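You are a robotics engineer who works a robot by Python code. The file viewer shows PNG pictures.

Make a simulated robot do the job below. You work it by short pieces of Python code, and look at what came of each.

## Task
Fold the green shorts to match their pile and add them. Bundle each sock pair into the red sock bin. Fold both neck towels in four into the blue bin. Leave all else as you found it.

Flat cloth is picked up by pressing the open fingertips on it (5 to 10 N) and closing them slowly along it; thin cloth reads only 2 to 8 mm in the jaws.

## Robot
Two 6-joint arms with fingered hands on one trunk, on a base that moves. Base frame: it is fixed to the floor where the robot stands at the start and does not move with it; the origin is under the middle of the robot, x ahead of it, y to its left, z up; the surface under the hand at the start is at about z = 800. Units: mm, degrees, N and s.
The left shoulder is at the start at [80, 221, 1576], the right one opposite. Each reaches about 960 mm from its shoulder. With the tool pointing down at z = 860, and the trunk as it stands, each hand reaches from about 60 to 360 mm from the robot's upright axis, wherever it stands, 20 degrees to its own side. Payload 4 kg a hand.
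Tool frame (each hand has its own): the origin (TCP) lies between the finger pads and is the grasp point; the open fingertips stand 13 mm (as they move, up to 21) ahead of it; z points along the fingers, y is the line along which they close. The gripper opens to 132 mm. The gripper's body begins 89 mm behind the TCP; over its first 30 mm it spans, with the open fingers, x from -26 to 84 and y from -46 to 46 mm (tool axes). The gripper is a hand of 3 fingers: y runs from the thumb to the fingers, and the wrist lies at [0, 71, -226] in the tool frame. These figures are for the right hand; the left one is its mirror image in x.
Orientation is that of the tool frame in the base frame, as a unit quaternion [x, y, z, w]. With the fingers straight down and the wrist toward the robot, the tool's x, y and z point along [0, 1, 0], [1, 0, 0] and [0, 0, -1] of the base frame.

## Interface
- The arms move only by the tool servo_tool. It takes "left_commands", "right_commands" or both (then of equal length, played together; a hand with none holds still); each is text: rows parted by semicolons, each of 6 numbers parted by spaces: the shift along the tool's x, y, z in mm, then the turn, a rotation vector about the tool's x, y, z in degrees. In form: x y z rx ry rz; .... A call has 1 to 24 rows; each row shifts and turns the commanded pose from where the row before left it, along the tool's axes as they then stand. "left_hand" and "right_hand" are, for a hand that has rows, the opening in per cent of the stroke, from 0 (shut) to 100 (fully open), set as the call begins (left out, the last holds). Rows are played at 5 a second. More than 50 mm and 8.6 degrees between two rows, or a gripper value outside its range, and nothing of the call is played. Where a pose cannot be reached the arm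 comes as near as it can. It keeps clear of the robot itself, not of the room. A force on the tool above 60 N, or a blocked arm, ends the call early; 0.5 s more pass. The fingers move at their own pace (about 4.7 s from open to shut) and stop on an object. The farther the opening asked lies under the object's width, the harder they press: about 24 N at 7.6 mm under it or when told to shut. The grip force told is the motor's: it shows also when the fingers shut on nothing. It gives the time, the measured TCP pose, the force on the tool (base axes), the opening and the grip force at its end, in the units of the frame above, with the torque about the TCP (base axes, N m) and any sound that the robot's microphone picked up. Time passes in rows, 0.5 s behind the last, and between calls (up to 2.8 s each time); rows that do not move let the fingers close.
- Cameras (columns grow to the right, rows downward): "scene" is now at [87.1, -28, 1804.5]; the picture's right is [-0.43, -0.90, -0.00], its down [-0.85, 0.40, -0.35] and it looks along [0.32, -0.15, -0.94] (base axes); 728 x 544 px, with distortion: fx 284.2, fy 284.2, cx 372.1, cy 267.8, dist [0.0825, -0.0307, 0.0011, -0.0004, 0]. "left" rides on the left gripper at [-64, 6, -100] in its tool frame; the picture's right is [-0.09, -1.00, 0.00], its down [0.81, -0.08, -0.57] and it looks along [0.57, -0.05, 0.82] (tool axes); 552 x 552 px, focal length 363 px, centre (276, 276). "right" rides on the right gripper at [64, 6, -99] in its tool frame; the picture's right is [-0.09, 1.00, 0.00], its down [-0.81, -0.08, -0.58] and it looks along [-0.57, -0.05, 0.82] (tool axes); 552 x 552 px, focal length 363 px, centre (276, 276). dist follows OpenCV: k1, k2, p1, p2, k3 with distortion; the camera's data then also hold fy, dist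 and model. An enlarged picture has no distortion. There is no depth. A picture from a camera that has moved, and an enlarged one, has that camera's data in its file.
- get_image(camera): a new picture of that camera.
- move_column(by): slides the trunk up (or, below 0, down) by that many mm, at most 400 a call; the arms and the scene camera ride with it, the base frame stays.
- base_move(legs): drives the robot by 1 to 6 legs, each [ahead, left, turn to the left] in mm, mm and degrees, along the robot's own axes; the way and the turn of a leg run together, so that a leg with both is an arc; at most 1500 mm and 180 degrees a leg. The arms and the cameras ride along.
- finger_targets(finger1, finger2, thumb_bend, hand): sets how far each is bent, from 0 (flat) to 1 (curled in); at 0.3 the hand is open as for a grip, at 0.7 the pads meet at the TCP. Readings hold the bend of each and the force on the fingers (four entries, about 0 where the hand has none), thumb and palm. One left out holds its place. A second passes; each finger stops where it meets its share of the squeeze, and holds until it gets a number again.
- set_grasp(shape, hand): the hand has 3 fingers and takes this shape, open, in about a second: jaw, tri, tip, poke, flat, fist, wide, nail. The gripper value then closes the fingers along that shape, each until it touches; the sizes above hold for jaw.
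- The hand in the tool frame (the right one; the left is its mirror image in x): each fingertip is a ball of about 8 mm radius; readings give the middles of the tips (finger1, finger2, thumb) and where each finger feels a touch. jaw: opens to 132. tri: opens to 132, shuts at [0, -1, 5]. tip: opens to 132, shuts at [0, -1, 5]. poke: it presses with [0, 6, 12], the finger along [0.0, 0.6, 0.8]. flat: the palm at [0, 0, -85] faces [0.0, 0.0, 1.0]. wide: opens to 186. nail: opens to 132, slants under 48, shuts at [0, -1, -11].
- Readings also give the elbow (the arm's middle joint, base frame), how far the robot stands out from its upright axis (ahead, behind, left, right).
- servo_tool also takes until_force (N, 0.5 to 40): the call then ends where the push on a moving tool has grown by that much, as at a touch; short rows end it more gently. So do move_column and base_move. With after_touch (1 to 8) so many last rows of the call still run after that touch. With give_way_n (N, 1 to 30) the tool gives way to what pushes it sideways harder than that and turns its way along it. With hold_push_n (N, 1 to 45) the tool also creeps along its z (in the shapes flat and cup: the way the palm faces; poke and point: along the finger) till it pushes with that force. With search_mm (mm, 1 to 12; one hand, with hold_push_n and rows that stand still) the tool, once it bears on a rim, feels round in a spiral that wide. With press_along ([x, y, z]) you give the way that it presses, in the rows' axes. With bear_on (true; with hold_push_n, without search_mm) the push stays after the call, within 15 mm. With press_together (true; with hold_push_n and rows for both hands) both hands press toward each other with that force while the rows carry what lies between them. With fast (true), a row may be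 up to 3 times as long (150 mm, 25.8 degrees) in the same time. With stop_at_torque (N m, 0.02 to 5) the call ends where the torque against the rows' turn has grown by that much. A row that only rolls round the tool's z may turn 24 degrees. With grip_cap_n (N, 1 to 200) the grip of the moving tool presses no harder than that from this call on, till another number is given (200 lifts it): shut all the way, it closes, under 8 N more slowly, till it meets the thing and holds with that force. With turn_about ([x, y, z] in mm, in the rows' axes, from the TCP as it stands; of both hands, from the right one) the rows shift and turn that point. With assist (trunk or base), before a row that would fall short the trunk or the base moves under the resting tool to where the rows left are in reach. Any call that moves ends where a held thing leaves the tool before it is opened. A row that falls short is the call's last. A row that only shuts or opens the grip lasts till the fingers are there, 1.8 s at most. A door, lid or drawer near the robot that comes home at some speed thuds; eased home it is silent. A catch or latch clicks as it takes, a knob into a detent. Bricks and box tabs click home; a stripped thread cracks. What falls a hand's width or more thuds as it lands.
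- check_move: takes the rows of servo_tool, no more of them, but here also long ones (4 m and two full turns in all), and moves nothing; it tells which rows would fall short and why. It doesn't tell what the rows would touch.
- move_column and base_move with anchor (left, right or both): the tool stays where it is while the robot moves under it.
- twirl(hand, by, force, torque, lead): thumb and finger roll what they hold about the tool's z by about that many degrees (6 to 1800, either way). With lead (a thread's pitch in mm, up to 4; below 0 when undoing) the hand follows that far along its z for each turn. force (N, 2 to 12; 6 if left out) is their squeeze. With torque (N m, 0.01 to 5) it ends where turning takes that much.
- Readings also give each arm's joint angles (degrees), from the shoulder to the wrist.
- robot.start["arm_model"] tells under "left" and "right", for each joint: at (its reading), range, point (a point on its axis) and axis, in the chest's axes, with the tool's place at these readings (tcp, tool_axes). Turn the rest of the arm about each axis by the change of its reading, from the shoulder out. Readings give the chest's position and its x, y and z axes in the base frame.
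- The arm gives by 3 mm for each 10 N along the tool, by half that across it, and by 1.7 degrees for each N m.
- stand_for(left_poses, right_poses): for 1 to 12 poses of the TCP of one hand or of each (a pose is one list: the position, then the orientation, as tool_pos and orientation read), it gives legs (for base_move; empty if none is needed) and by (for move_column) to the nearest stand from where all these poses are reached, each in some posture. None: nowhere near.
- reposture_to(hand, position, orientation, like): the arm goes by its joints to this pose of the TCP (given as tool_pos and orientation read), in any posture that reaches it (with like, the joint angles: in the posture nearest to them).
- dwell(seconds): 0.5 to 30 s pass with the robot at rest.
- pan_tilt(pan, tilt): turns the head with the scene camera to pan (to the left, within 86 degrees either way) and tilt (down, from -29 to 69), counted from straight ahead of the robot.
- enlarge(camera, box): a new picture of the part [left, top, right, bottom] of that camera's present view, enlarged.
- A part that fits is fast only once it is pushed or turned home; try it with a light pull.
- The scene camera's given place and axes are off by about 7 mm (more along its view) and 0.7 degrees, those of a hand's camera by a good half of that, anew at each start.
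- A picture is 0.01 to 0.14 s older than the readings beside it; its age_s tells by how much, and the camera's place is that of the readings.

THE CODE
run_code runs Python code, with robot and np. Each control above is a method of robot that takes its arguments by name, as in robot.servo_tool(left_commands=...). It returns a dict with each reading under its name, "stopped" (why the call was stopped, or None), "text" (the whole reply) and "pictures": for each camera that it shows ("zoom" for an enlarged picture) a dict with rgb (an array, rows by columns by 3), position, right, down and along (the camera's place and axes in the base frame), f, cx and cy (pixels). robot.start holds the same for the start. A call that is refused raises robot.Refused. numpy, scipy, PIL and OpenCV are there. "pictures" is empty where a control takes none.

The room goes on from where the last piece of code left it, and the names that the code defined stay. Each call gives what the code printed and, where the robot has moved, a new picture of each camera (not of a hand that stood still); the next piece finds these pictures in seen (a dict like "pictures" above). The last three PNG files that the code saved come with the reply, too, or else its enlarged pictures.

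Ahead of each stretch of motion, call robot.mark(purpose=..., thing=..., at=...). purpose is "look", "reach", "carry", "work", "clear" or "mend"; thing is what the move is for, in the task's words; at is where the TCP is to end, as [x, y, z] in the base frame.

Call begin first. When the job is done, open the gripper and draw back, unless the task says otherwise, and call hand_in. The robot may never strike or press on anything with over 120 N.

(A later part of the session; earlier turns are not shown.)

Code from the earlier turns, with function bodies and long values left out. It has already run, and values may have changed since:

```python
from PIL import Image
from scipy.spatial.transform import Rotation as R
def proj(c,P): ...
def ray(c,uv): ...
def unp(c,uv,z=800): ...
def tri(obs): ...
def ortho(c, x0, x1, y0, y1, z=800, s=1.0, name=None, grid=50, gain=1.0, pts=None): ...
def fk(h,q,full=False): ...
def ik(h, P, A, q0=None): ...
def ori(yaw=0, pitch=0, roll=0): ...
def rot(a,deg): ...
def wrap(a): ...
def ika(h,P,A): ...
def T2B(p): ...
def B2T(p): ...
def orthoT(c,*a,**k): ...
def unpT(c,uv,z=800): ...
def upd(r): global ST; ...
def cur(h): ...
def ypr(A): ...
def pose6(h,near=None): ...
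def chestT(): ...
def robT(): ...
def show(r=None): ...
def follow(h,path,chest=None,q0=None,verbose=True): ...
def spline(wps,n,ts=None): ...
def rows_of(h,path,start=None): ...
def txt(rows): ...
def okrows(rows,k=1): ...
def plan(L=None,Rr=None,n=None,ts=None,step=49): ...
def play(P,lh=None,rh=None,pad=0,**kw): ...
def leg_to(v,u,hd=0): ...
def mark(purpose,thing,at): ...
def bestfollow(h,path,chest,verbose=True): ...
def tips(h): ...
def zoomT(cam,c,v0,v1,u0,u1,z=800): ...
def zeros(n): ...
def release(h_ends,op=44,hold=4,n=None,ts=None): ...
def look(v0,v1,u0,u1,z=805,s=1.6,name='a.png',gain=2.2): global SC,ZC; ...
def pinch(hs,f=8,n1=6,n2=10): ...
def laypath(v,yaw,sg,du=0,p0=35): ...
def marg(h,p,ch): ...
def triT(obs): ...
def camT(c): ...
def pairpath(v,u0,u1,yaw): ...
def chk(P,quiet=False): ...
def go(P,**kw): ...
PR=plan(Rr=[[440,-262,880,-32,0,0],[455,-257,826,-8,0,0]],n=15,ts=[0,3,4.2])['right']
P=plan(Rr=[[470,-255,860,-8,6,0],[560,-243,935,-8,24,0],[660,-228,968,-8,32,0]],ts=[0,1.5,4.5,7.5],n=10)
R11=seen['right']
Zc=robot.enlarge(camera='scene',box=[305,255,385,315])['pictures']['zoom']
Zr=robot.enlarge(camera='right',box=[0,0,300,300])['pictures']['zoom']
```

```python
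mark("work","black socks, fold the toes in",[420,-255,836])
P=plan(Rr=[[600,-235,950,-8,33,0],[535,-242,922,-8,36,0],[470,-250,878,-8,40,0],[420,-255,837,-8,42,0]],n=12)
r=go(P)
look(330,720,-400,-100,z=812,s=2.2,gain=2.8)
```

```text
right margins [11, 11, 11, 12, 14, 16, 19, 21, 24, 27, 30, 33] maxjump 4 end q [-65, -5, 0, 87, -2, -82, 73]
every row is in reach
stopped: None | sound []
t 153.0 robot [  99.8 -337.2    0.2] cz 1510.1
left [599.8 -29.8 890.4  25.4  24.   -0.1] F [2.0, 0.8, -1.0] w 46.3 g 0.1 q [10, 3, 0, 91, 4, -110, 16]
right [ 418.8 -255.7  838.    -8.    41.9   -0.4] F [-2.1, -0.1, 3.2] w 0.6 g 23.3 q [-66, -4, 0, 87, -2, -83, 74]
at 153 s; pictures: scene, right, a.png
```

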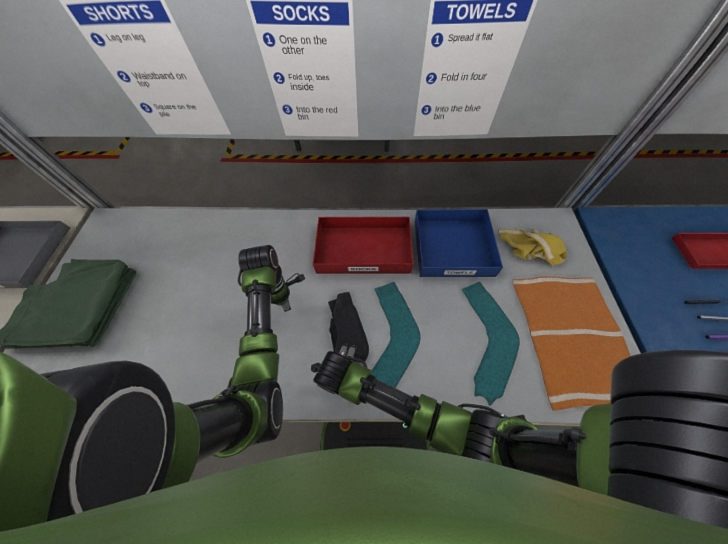

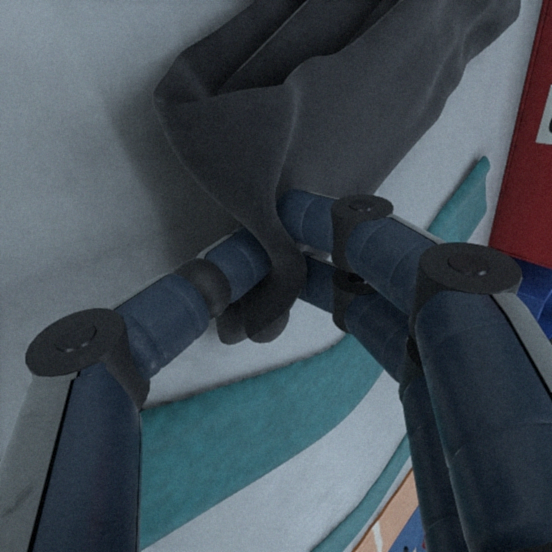

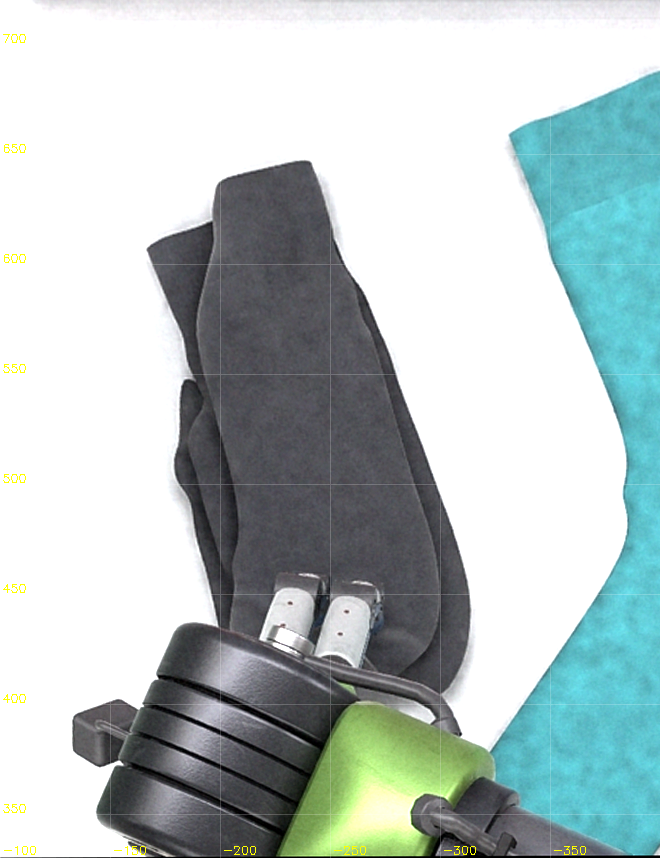

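```python
def still(P,k): return {h:np.vstack([np.repeat(pose6(h,p[0][3])[None],k,0),p]) for h,p in P.items()}
mark("clear","black socks",[400,-470,910])
P=plan(Rr=[[385,-260,846,-8,42,0],[362,-300,880,-14,38,0],[400,-470,910,-50,15,0]],ts=[0,2,4,10],n=11)
r=go(still(P,4),rh=28)
look(330,720,-400,-100,z=815,s=2.2,gain=2.8)
```

```text
right margins [32, 32, 32, 32, 32, 31, 29, 25, 23, 22, 20, 19, 17, 14, 10] maxjump 12 end q [-18, -22, 0, 118, 24, -104, 72]
every row is in reach
stopped: None | sound []
t 157.2 robot [  99.8 -337.2    0.2] cz 1510.1
left [600.  -30.1 890.4  25.4  24.   -0.1] F [1.6, 0.9, -0.8] w 46.3 g 0.1 q [10, 3, 0, 91, 4, -110, 16]
right [ 400.3 -469.9  909.1  -49.9   14.9    0.3] F [-0.4, 0.5, 0.5] w 38.0 g 0.0 q [-19, -22, 0, 118, 24, -104, 73]
at 157 s; pictures: scene, right, a.png
```

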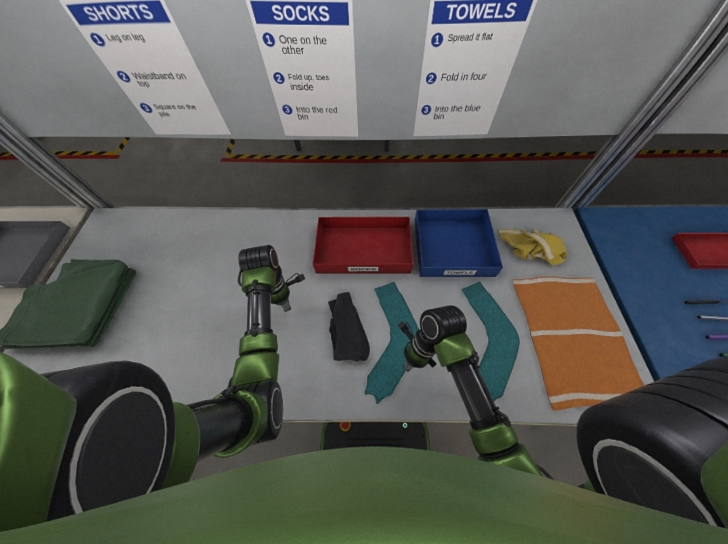

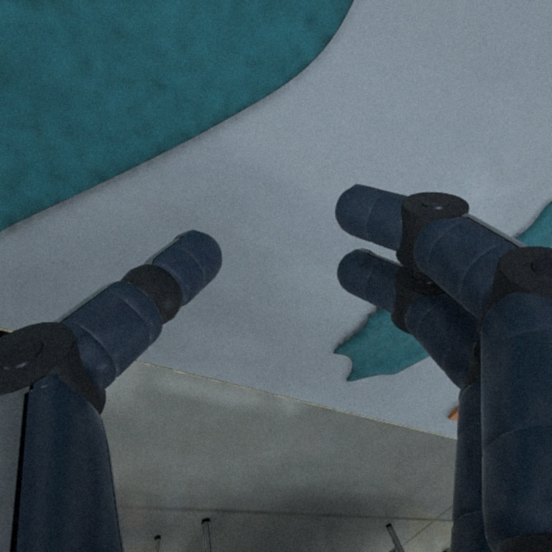

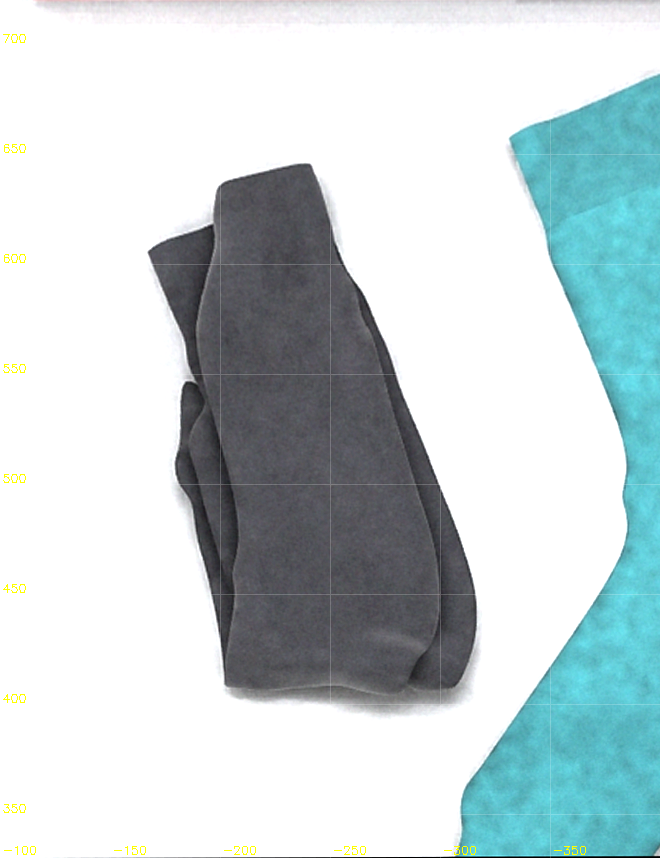

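```python
c,C=chestT(); ch=[c[0],c[1],c[2],0]
print([marg('left',[515,-238,z,y],ch) for y in (12,18,24) for z in (835,820)])
mark("reach","black socks, second fold line",[515,-238,824])
P=plan(L=[[530,-200,872,20,12,0],[516,-236,848,18,3,0],[515,-238,833,18,0,0]],ts=[0,4.2,5.8,6.8],n=9)
r=go(P,lh=47)
print(tips('left').round())
```

```text
[-2, 0, -1, 1, 0, 3]
left margins [4, 3, 2, 1, 0, 0, -1, -1, 0] maxjump 6 end q [-15, 7, 0, 75, 22, -116, 36]
left hand would fall short: row 7 (row 7: joint 5 at its end (1 is at the shoulder); short by 20.0 mm and 5.0 degrees; the last pose is in reach with the trunk moved by 50.0 mm; with assist the robot looks for a place from which the rows are in reach)
NOT PLAYED
[[633. -28. 899.]
 [622.  -6. 898.]
 [575. -42. 874.]]
at 157 s; pictures: scene
```

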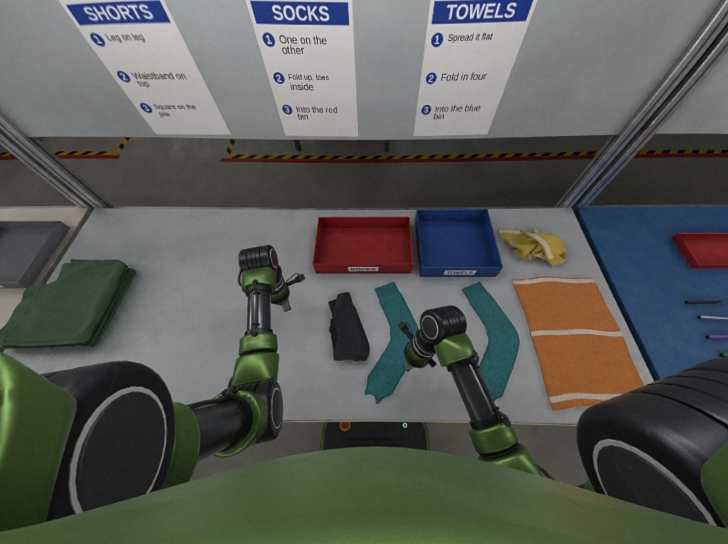

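```python
r=upd(robot.move_column(by=40))
P=plan(L=[[530,-200,885,18,12,0],[516,-236,850,14,3,0],[515,-238,833,14,0,0]],ts=[0,4.2,5.8,6.8],n=9)
r=go(P,lh=47)
print(tips('left').round())
```

```text
left margins [4, 4, 4, 3, 3, 3, 3, 4, 5] maxjump 7 end q [-15, 10, 0, 64, 19, -110, 30]
every row is in reach
stopped: None | sound []
t 160.7 robot [  99.8 -337.2    0.2] cz 1549.8
left [ 515.4 -238.7  834.2   14.1    0.3    0.1] F [-0.1, 0.3, 0.6] w 61.2 g 0.1 q [-15, 9, 0, 66, 19, -110, 30]
right [ 400.1 -471.1  949.3  -49.9   15.2    0.3] F [-1.6, -0.2, -0.6] w 38.0 g 0.0 q [-19, -22, 0, 118, 24, -104, 73]
[[ 556. -241.  829.]
 [ 551. -217.  829.]
 [ 477. -249.  830.]]
at 161 s; pictures: scene, right, left
```

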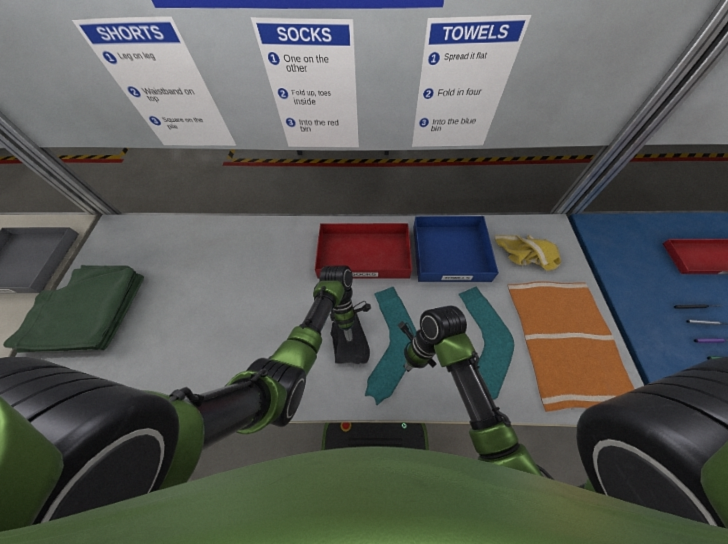

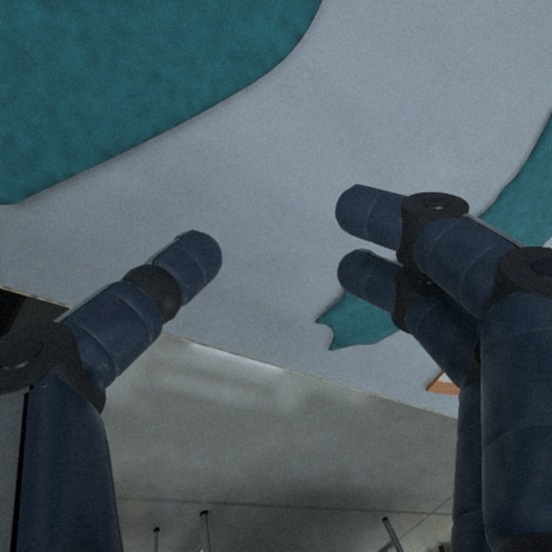

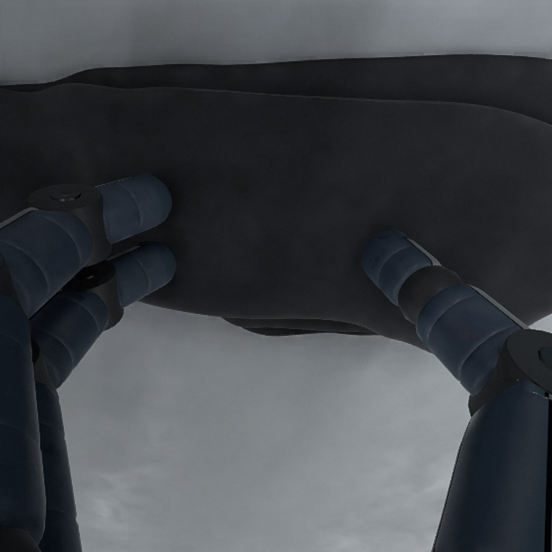

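```python
r=pinch(['left'],f=9,n1=8,n2=10)
mark("carry","black sock bundle",[640,-225,1000])
P=plan(L=[[518,-238,870,13,8,0],[560,-232,955,8,26,0],[640,-225,1000,3,38,0]],ts=[0,1.5,4.5,7],n=9)
r=go(P)
```

```text
stopped: None | sound []
t 162.8 robot [  99.8 -337.2    0.2] cz 1549.9
left [ 515.9 -239.   820.    14.1    0.     0.2] F [-0.5, 0.9, 7.7] w 61.8 g 0.0 q [-15, 11, 0, 61, 19, -107, 29]
right [ 400.2 -471.   949.2  -49.9   15.2    0.3] F [-1.2, -0.1, -0.7] w 38.0 g 0.1 q [-19, -22, 0, 118, 24, -104, 73]
stopped: None | sound []
t 168.1 robot [  99.8 -337.2    0.2] cz 1549.9
left [ 516.6 -239.5  818.8   14.1    0.2    0.1] F [-0.7, 0.8, 9.2] w 12.0 g 23.6 q [-15, 11, 0, 61, 19, -107, 29]
right [ 400.  -471.1  949.4  -49.9   15.2    0.3] F [-1.2, -0.1, -0.7] w 38.0 g 0.1 q [-19, -22, 0, 118, 24, -104, 73]
left margins [5, 3, 2, 2, 3, 4, 5, 7, 9] maxjump 11 end q [-17, 3, 0, 101, 1, -106, 20]
every row is in reach
stopped: None | sound []
t 170.4 robot [  99.8 -337.2    0.2] cz 1549.8
left [ 639.1 -224.2  996.2    3.3   37.7   -0.2] F [1.6, 1.6, -1.5] w 11.6 g 24.0 q [-17, 2, 0, 101, 1, -105, 20]
right [ 400.2 -471.1  949.4  -49.9   15.2    0.3] F [-0.9, 0.0, 0.3] w 38.0 g 0.1 q [-19, -22, 0, 118, 24, -104, 73]
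at 170 s; pictures: scene, left
```

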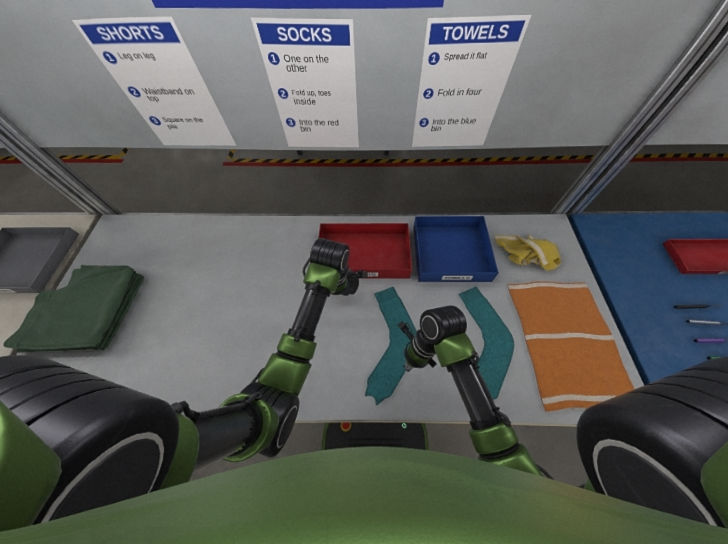

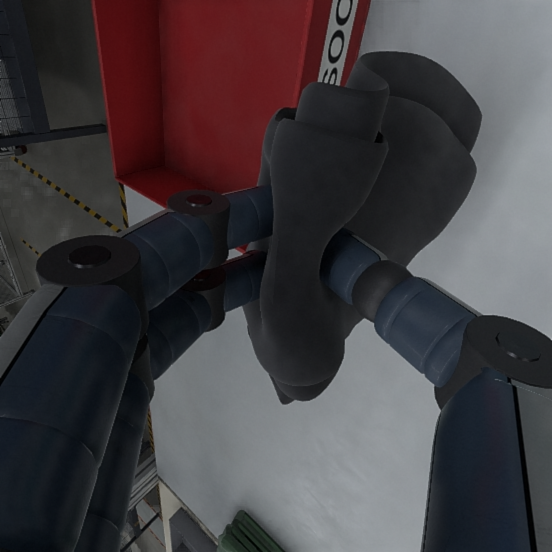

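```python
mark("carry","black sock bundle into the red bin",[824,-205,846])
P=plan(L=[[780,-210,1010,2,43,0],[885,-205,1005,0,45,0]],n=7)
r=go(P)
if r:
    r=upd(robot.move_column(by=-95)); show(r)
    P=plan(L=[[862,-205,880,0,39,0],[826,-205,847,0,33,0]],n=6)
    r=go(P)
    look(680,1000,-500,-70,z=815,s=2.2,gain=2.8)
```

```text
left margins [11, 13, 16, 19, 23, 28, 26] maxjump 14 end q [-9, 40, 0, 44, -1, -79, 9]
every row is in reach
stopped: None | sound []
t 172.8 robot [  99.8 -337.2    0.2] cz 1549.8
left [ 885.3 -205.4 1005.    -0.2   45.1   -0.1] F [1.6, 1.5, -0.8] w 11.6 g 23.4 q [-9, 38, 0, 47, -1, -80, 8]
right [ 400.3 -471.   949.3  -49.9   15.2    0.3] F [-0.8, 0.3, -0.1] w 38.0 g 0.0 q [-19, -22, 0, 118, 24, -104, 73]
stopped: None | sound []
t 174.6 robot [  99.8 -337.2    0.2] cz 1454.2
left [ 885.7 -205.1  911.1   -0.2   45.1   -0.1] F [2.0, 1.6, -0.8] w 11.6 g 23.9 q [-9, 38, 0, 47, -1, -81, 8]
right [ 400.5 -470.3  854.9  -49.9   15.2    0.3] F [-1.0, 0.6, 0.3] w 38.0 g 0.1 q [-19, -22, 0, 118, 24, -104, 73]
left margins [24, 22, 20, 19, 19, 19] maxjump 5 end q [-9, 39, 0, 38, 1, -84, 9]
every row is in reach
stopped: None | sound []
t 176.6 robot [  99.8 -337.2    0.2] cz 1454.3
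left [ 825.6 -205.2  846.2    0.1   33.5   -0.1] F [2.0, 1.3, -0.3] w 11.6 g 23.6 q [-9, 38, 0, 40, 1, -85, 9]
right [ 400.1 -470.7  854.6  -49.9   15.2    0.3] F [-0.6, 0.1, 0.6] w 38.0 g 0.0 q [-19, -22, 0, 118, 24, -104, 73]
at 177 s; pictures: scene, right, left, a.png
```

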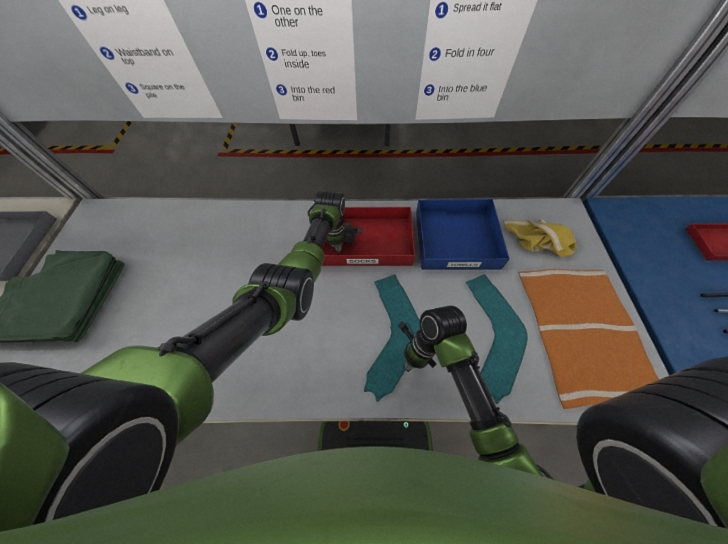

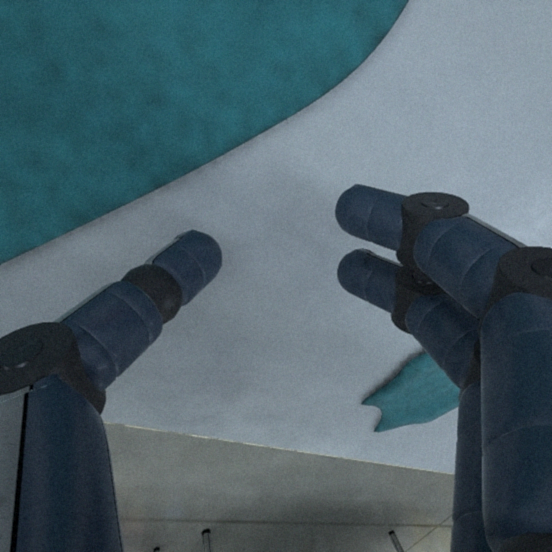

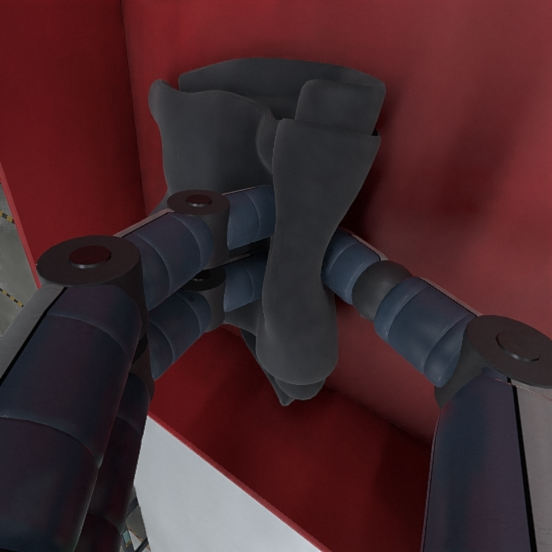

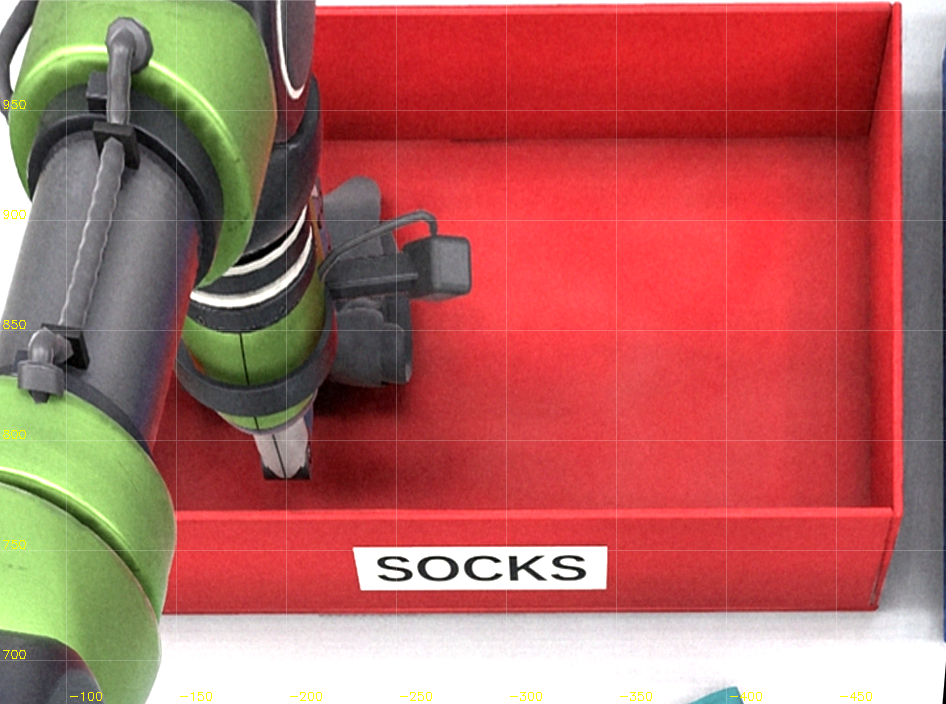

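```python
mark("clear","black sock bundle",[620,-230,930])
PL=plan(L=[[815,-205,870,0,31,0],[800,-205,930,5,28,0],[720,-215,950,45,15,0],[625,-240,925,105,0,0]],ts=[0,2,4,9,17],n=19)['left']
PR=plan(Rr=[[362,-515,900,-98,0,0]],n=19)['right']
P=still({'left':PL,'right':PR},5)
r=go(P,lh=36,rh=32)
look(680,1000,-500,-70,z=820,s=2.2,gain=2.8)
for cz in (1454,):
  for ru in (-495,-520):
    ch=[102,ru,cz]; print(ch,[marg('left',[634,u,z,110],ch) for u,z in((-699,813),(-650,950),(-490,940),(-380,820))],[marg('right',[361,u,z,-98],ch) for u,z in((-684,813),(-640,950),(-470,940),(-358,820))])
```

```text
Traceback (most recent call last):
  File "code68", line 3, in <module>
    PL=plan(L=[[815,-205,870,0,31,0],[800,-205,930,5,28,0],[720,-215,950,45,15,0],[625,-240,925,105,0,0]],ts=[0,2,4,9,17],n=19)['left']
       ~~~~^^^^^^^^^^^^^^^^^^^^^^^^^^^^^^^^^^^^^^^^^^^^^^^^^^^^^^^^^^^^^^^^^^^^^^^^^^^^^^^^^^^^^^^^^^^^^^^^^^^^^^^^^^^^^^^^^^^^
  File "code11", line 58, in plan
    raise Exception('rows too long')
Exception: rows too long
at 177 s; pictures: none, as the robot has not moved
```

```python
def plan2(L=None,Rr=None,step=44,ang=8.0,sync=False,nmin=1):
    W={h:[pose6(h,w[0][3])]+list(w) for h,w in(('left',L),('right',Rr)) if w is not None}
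    def cost(D):
        Rs=R.from_matrix([ori(*d[3:6]) for d in D]); a=np.degrees((Rs[:-1].inv()*Rs[1:]).magnitude())
        return np.maximum(np.linalg.norm(np.diff(D[:,:3],axis=0),axis=1)/step,a/ang)+1e-5
    W={h:np.array([list(p)+[0]*(6-len(p)) for p in w],float) for h,w in W.items()}
    seg={h:cost(w) for h,w in W.items()}
    if sync:
        s=np.max(list(seg.values()),axis=0); seg={h:s for h in W}
    D={h:np.vstack([w[:1],spline(w,400,np.r_[0,np.cumsum(seg[h])])]) for h,w in W.items()}
    Cs={h:cost(d) for h,d in D.items()}
    if sync:
        s=np.max(list(Cs.values()),axis=0); Cs={h:s for h in W}
    n=max(nmin,int(np.ceil(max(c.sum() for c in Cs.values()))))
    P={}
    for h in W:
        cs=np.r_[0,np.cumsum(Cs[h])]; tt=np.linspace(0,cs[-1],n+1)[1:]
        P[h]=np.stack([np.interp(tt,cs,D[h][:,k]) for k in range(6)],1)
    return P
P=plan2(L=[[815,-205,870,0,31,0],[800,-205,930,5,28,0],[720,-215,950,45,15,0],[625,-240,925,105,0,0]],Rr=[[362,-515,900,-98,0,0]])
print(len(P['left']))
r=go(still(P,5),lh=36,rh=32)
look(680,1000,-500,-70,z=820,s=2.2,gain=2.8)
for cz in (1454,):
  for ru in (-495,-520):
    ch=[102,ru,cz]; print(ch,[marg('left',[634,u,z,110],ch) for u,z in((-699,813),(-650,950),(-490,940),(-380,820))],[marg('right',[361,u,z,-98],ch) for u,z in((-684,813),(-640,950),(-470,940),(-358,820))])
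```

```text
16
left margins [20, 20, 20, 20, 20, 18, 9, 3, 1, 0, -1, -1, -1, 0, 2, 4, 8, 11, 16, 20, 26] maxjump 13 end q [-8, 9, 0, 98, 36, -89, 118]
right margins [10, 10, 10, 10, 10, 11, 11, 11, 11, 12, 12, 12, 13, 13, 14, 14, 15, 16, 16, 17, 17] maxjump 2 end q [10, -32, 0, 130, 41, -97, 93]
left hand would fall short: row 10, 11 (row 10: joint 5 at its end (1 is at the shoulder); short by 7.0 mm and 3.0 degrees; another posture of the arm reaches the last pose; with assist the robot looks for a place from which the rows are in reach)
NOT PLAYED
[102, -495, 1454] [22, 27, 33, 41] [26, 8, 18, 21]
[102, -520, 1454] [29, 28, 32, 39] [31, 9, 20, 18]
at 177 s; pictures: scene, a.png
```

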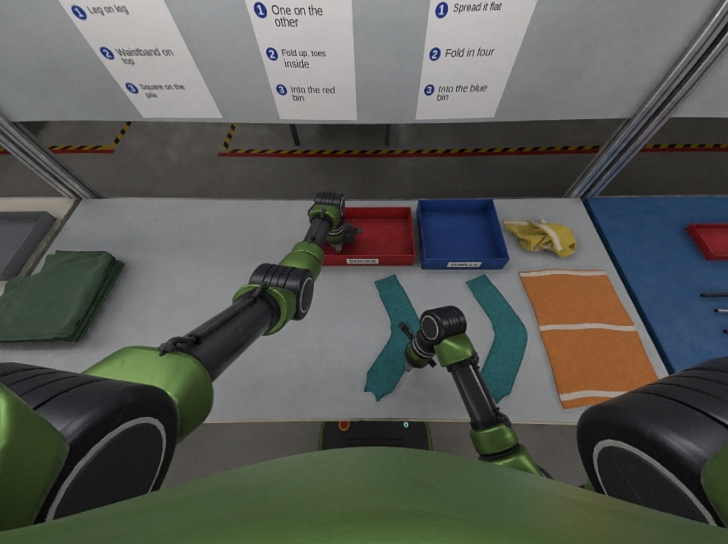

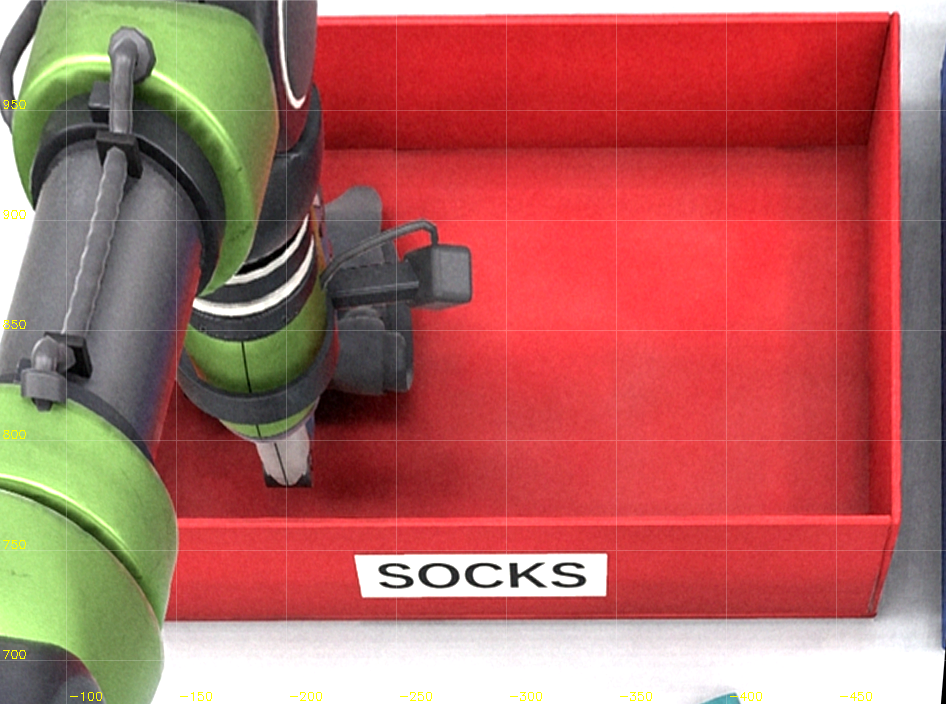

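```python
P=plan2(L=[[815,-205,870,0,32,0],[797,-208,925,5,33,0],[730,-270,935,45,24,0],[630,-440,900,108,0,0]],Rr=[[362,-520,890,-98,0,0]])
r=go(still(P,5),lh=34,rh=30)
if r:
    mark("reach","teal sock",[361,-684,890])
    r=upd(robot.base_move(legs=[leg_to(102,-495,0)])); show(r)
    look(680,1000,-500,-70,z=820,s=2.2,gain=2.8)
    look(230,750,-860,-280,z=804,s=1.6,gain=2,name='b.png')
```

```text
left margins [20, 20, 20, 20, 20, 19, 11, 9, 7, 7, 7, 7, 9, 11, 14, 17, 22, 27, 32, 39, 36] maxjump 16 end q [-31, 19, 0, 79, 27, -68, 136]
right margins [10, 10, 10, 10, 10, 11, 11, 11, 11, 12, 12, 13, 13, 14, 14, 15, 15, 16, 16, 17, 18] maxjump 2 end q [12, -32, 0, 128, 40, -97, 91]
every row is in reach
stopped: None | sound []
t 182.7 robot [  99.8 -337.2    0.2] cz 1454.3
left [ 630.3 -439.9  900.5  107.8    0.4    0.4] F [0.4, 0.3, 0.2] w 45.2 g 0.0 q [-31, 19, 0, 80, 27, -69, 136]
right [ 361.6 -518.7  889.7  -98.     0.3   -0.4] F [0.2, -0.2, -0.5] w 40.3 g 0.1 q [10, -32, 0, 129, 40, -96, 92]
stopped: None | sound []
t 184.7 robot [  96.1 -491.4   -0.3] cz 1454.3
left [ 631.3 -605.3  900.5  107.2    0.4    0.3] F [-0.1, 0.2, 0.4] w 45.2 g 0.1 q [-31, 19, 0, 80, 27, -69, 136]
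right [ 361.8 -681.5  889.4  -98.6    0.2   -0.4] F [-0.2, 0.8, -0.6] w 40.3 g 0.1 q [10, -32, 0, 129, 40, -96, 92]
at 185 s; pictures: scene, right, left, a.png, b.png
```

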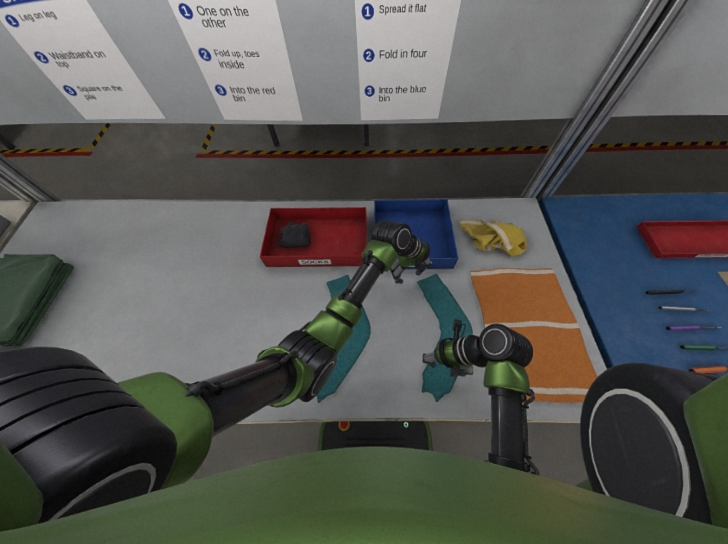

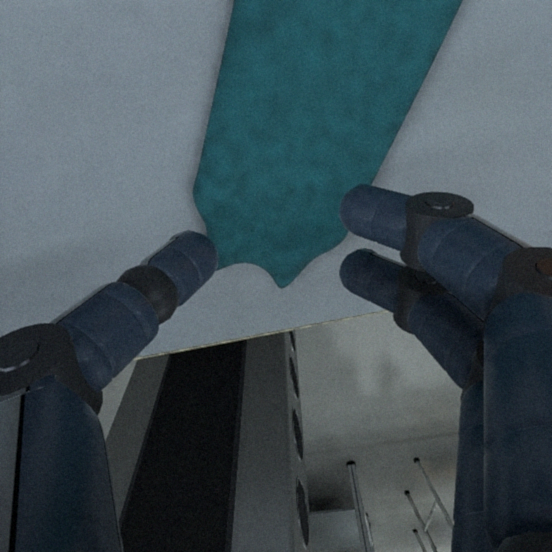

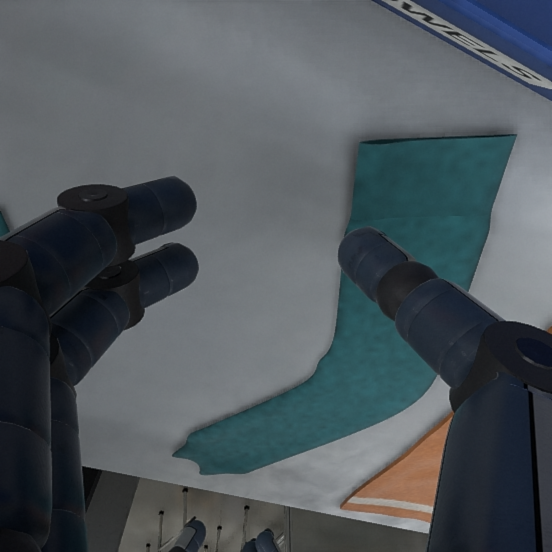

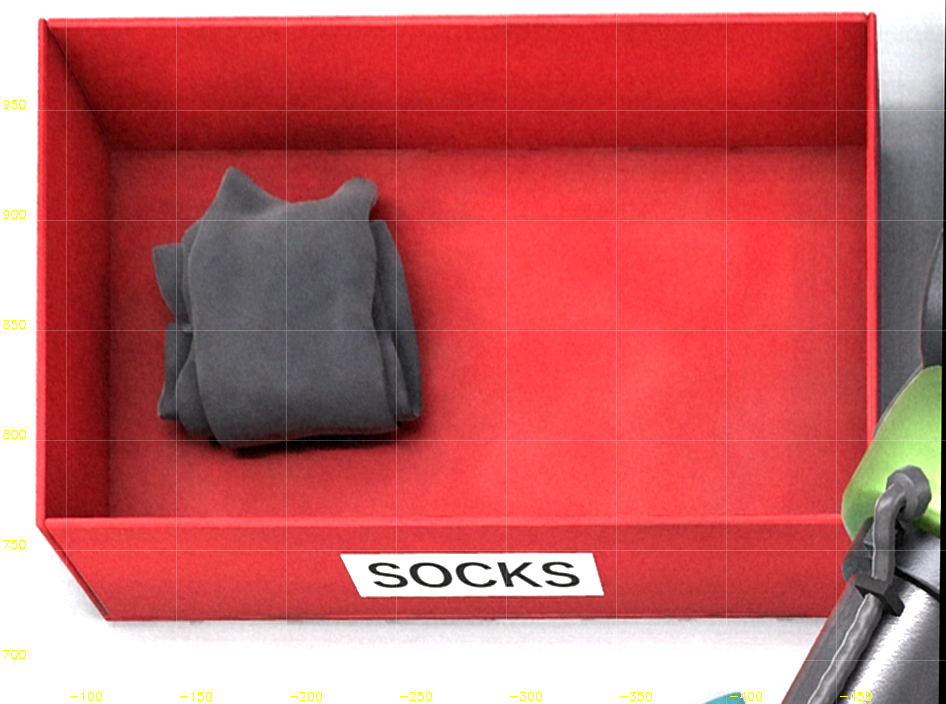

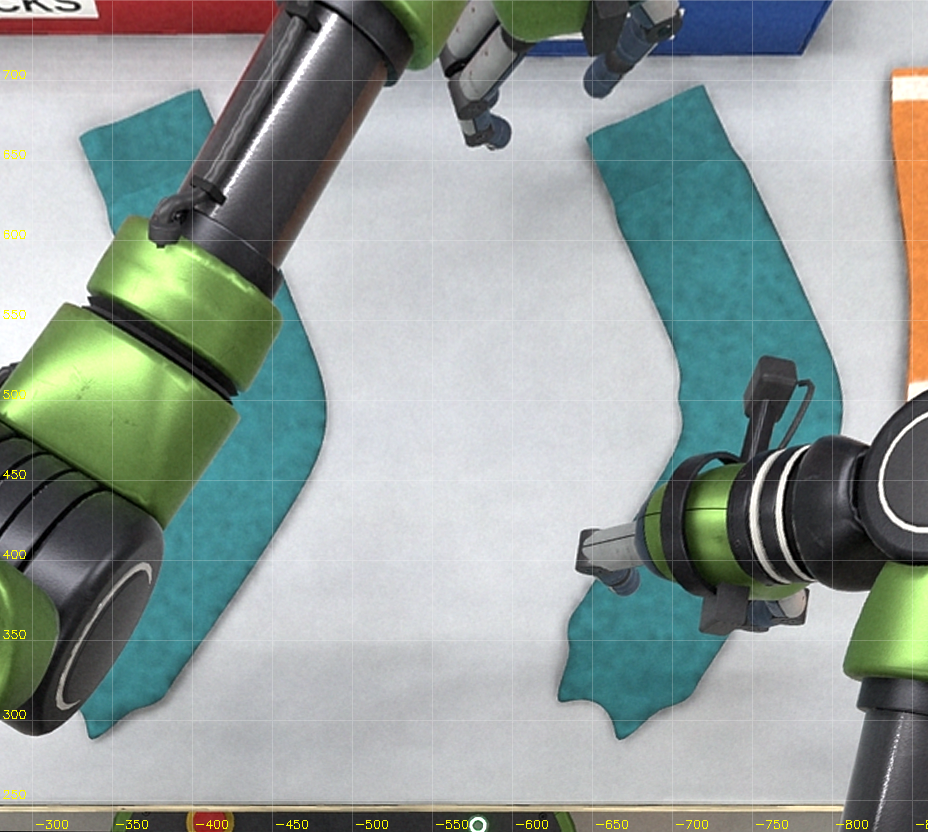

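```python
mark("reach","teal sock",[358,-682,816])
P=plan2(L=[[630,-690,865,110,0,0],[630,-701,821,110,0,0]],Rr=[[358,-682,821,-98,0,0]],step=30)
r=go(P,lh=26,rh=26)
if r: r=pinch(['left','right'],f=7,n1=5,n2=7)
P=plan2(L=pairpath(630,-701,-385,110),Rr=pairpath(358,-682,-353,-98),sync=True,step=32)
print(len(P['left'])); chk(P)
```

```text
left margins [33, 31, 30, 32, 27] maxjump 9 end q [-40, 32, 0, 45, 27, -45, 136]
right margins [19, 21, 23, 24, 26] maxjump 3 end q [12, -31, 0, 116, 40, -89, 84]
every row is in reach
stopped: None | sound []
t 186.3 robot [  96.1 -491.3   -0.3] cz 1454.3
left [ 630.  -700.2  821.2  109.8   -0.     0. ] F [0.4, 0.0, 0.4] w 34.5 g 0.0 q [-40, 31, 0, 47, 27, -46, 137]
right [ 358.  -681.7  820.9  -98.     0.2    0. ] F [-0.1, 0.0, 0.2] w 33.7 g 0.1 q [11, -32, 0, 117, 40, -88, 84]
stopped: None | sound []
t 188.0 robot [  96.  -491.3   -0.3] cz 1454.4
left [ 630.  -700.1  815.2  109.8   -0.1   -0.1] F [-0.7, 1.4, 7.3] w 34.1 g 0.1 q [-40, 32, 0, 45, 27, -44, 136]
right [ 358.  -681.1  815.5  -98.1    0.3    0. ] F [-1.3, -0.4, 9.1] w 35.0 g 0.1 q [11, -32, 0, 116, 40, -87, 84]
stopped: None | sound []
t 191.7 robot [  96.1 -491.2   -0.3] cz 1454.3
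left [ 630.7 -700.3  815.   109.8   -0.4   -0.1] F [-1.0, 0.4, 5.8] w 0.0 g 24.3 q [-40, 32, 0, 45, 28, -44, 136]
right [ 358.6 -681.2  816.   -98.1    0.1    0.1] F [-0.6, 0.4, 7.4] w 0.0 g 24.2 q [11, -32, 0, 116, 40, -88, 83]
15
left margins [32, 29, 27, 27, 27, 29, 31, 33, 35, 36, 36, 38, 39, 40, 41] maxjump 8 end q [-6, 7, 0, 83, 37, -74, 111]
right margins [23, 20, 15, 11, 8, 9, 10, 11, 14, 19, 24, 24, 22, 21, 19] maxjump 10 end q [-60, -7, 0, 99, 17, -55, 152]
every row is in reach
at 192 s; pictures: scene, right, left
```

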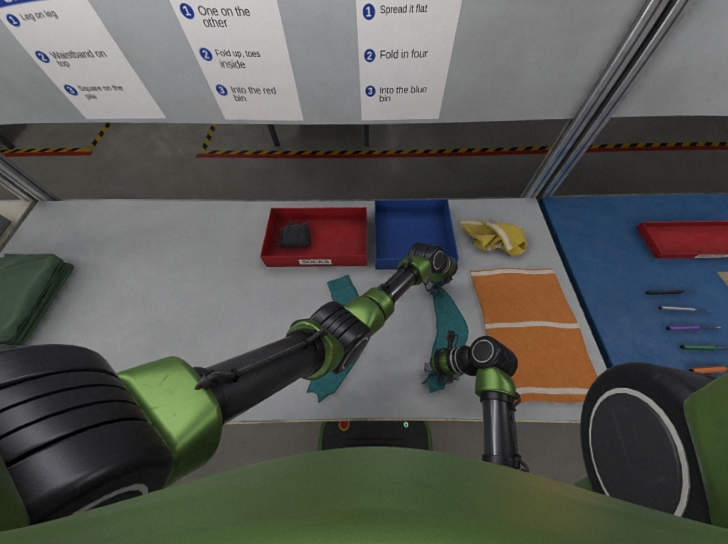

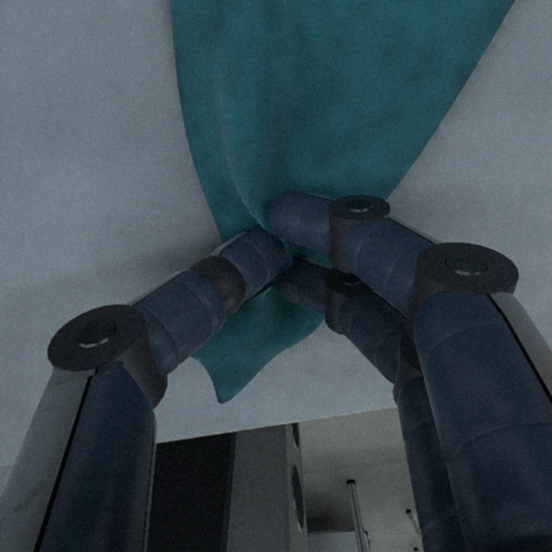

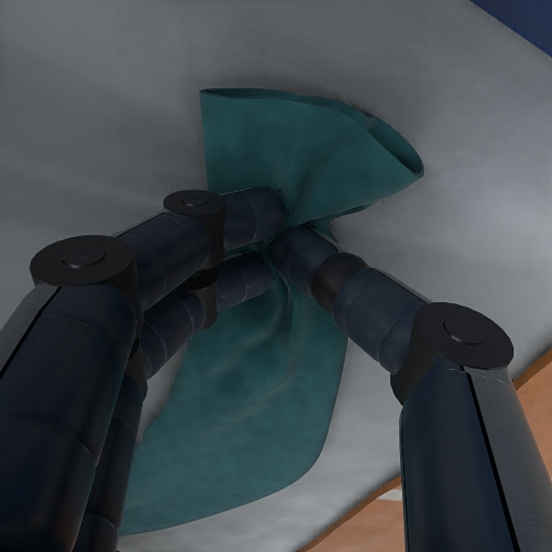

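```python
mark("carry","teal sock onto its mate",[358,-353,828])
r=play({h:p[:3] for h,p in P.items()}); show(r)
```

```text
stopped: None | sound []
t 192.8 robot [  96.1 -491.3   -0.3] cz 1454.3
left [ 629.3 -682.5  903.6  110.3    0.4    0.2] F [-0.4, 0.3, 0.1] w 0.0 g 24.1 q [-39, 26, 0, 70, 22, -62, 145]
right [ 357.3 -664.2  904.5  -98.     0.2    0. ] F [-0.2, -0.1, -1.1] w 0.0 g 24.6 q [5, -34, 0, 132, 40, -94, 97]
at 193 s; pictures: scene, right, left
```

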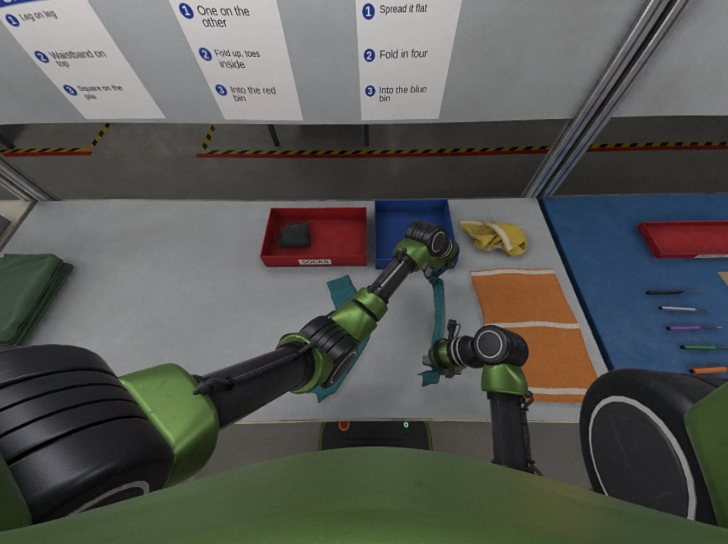

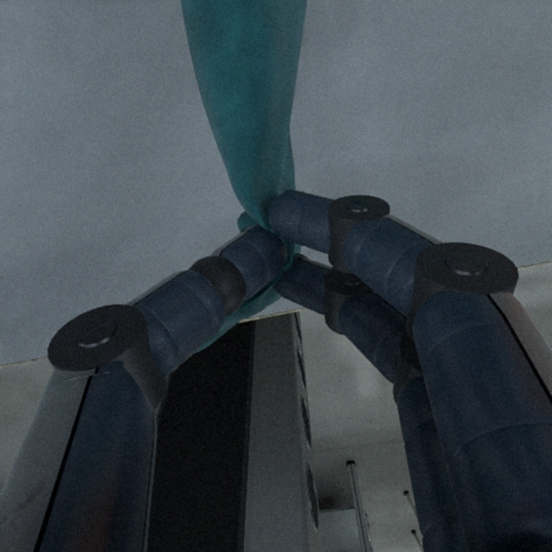

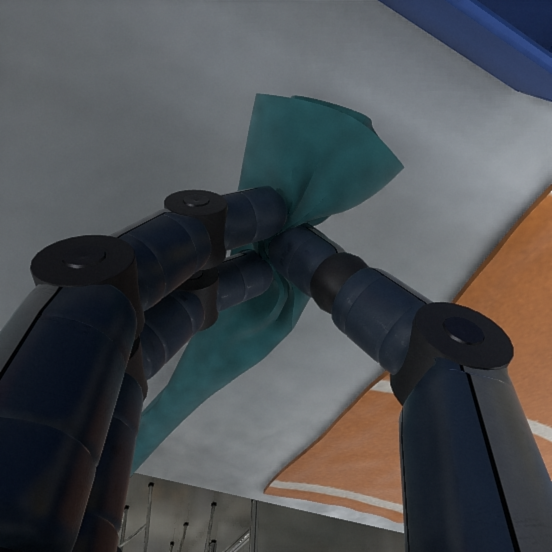

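```python
def pp(v,u1,yaw): return [[v,u1-250,950,yaw,0,0],[v,u1-165,955,yaw,0,0],[v,u1-110,928,yaw,0,0],[v,u1-40,878,yaw,0,0],[v,u1+6,850,yaw,0,0],[v,u1-2,819,yaw,0,0]]
P=plan2(L=pp(630,-385,110),Rr=pp(358,-353,-98),sync=True,step=30)
r=go(P)
look(230,750,-600,-250,z=806,s=1.8,gain=2)
```

```text
left margins [27, 27, 28, 30, 32, 34, 35, 35, 36, 36, 37, 36, 38, 42] maxjump 5 end q [-6, 8, 0, 82, 37, -73, 110]
right margins [12, 9, 9, 9, 10, 12, 16, 20, 24, 22, 20, 18, 17, 20] maxjump 9 end q [-60, -7, 0, 98, 18, -54, 152]
every row is in reach
stopped: None | sound []
t 197.6 robot [  96.1 -491.3   -0.3] cz 1454.3
left [ 630.9 -386.6  819.5  109.8    0.2   -0. ] F [-0.3, 0.5, 1.4] w 0.0 g 23.9 q [-6, 7, 0, 82, 37, -73, 110]
right [ 356.7 -353.7  820.5  -97.6   -0.3   -0.2] F [0.3, 0.5, 1.0] w 0.0 g 23.7 q [-60, -7, 0, 98, 18, -54, 152]
at 198 s; pictures: scene, right, left, a.png
```

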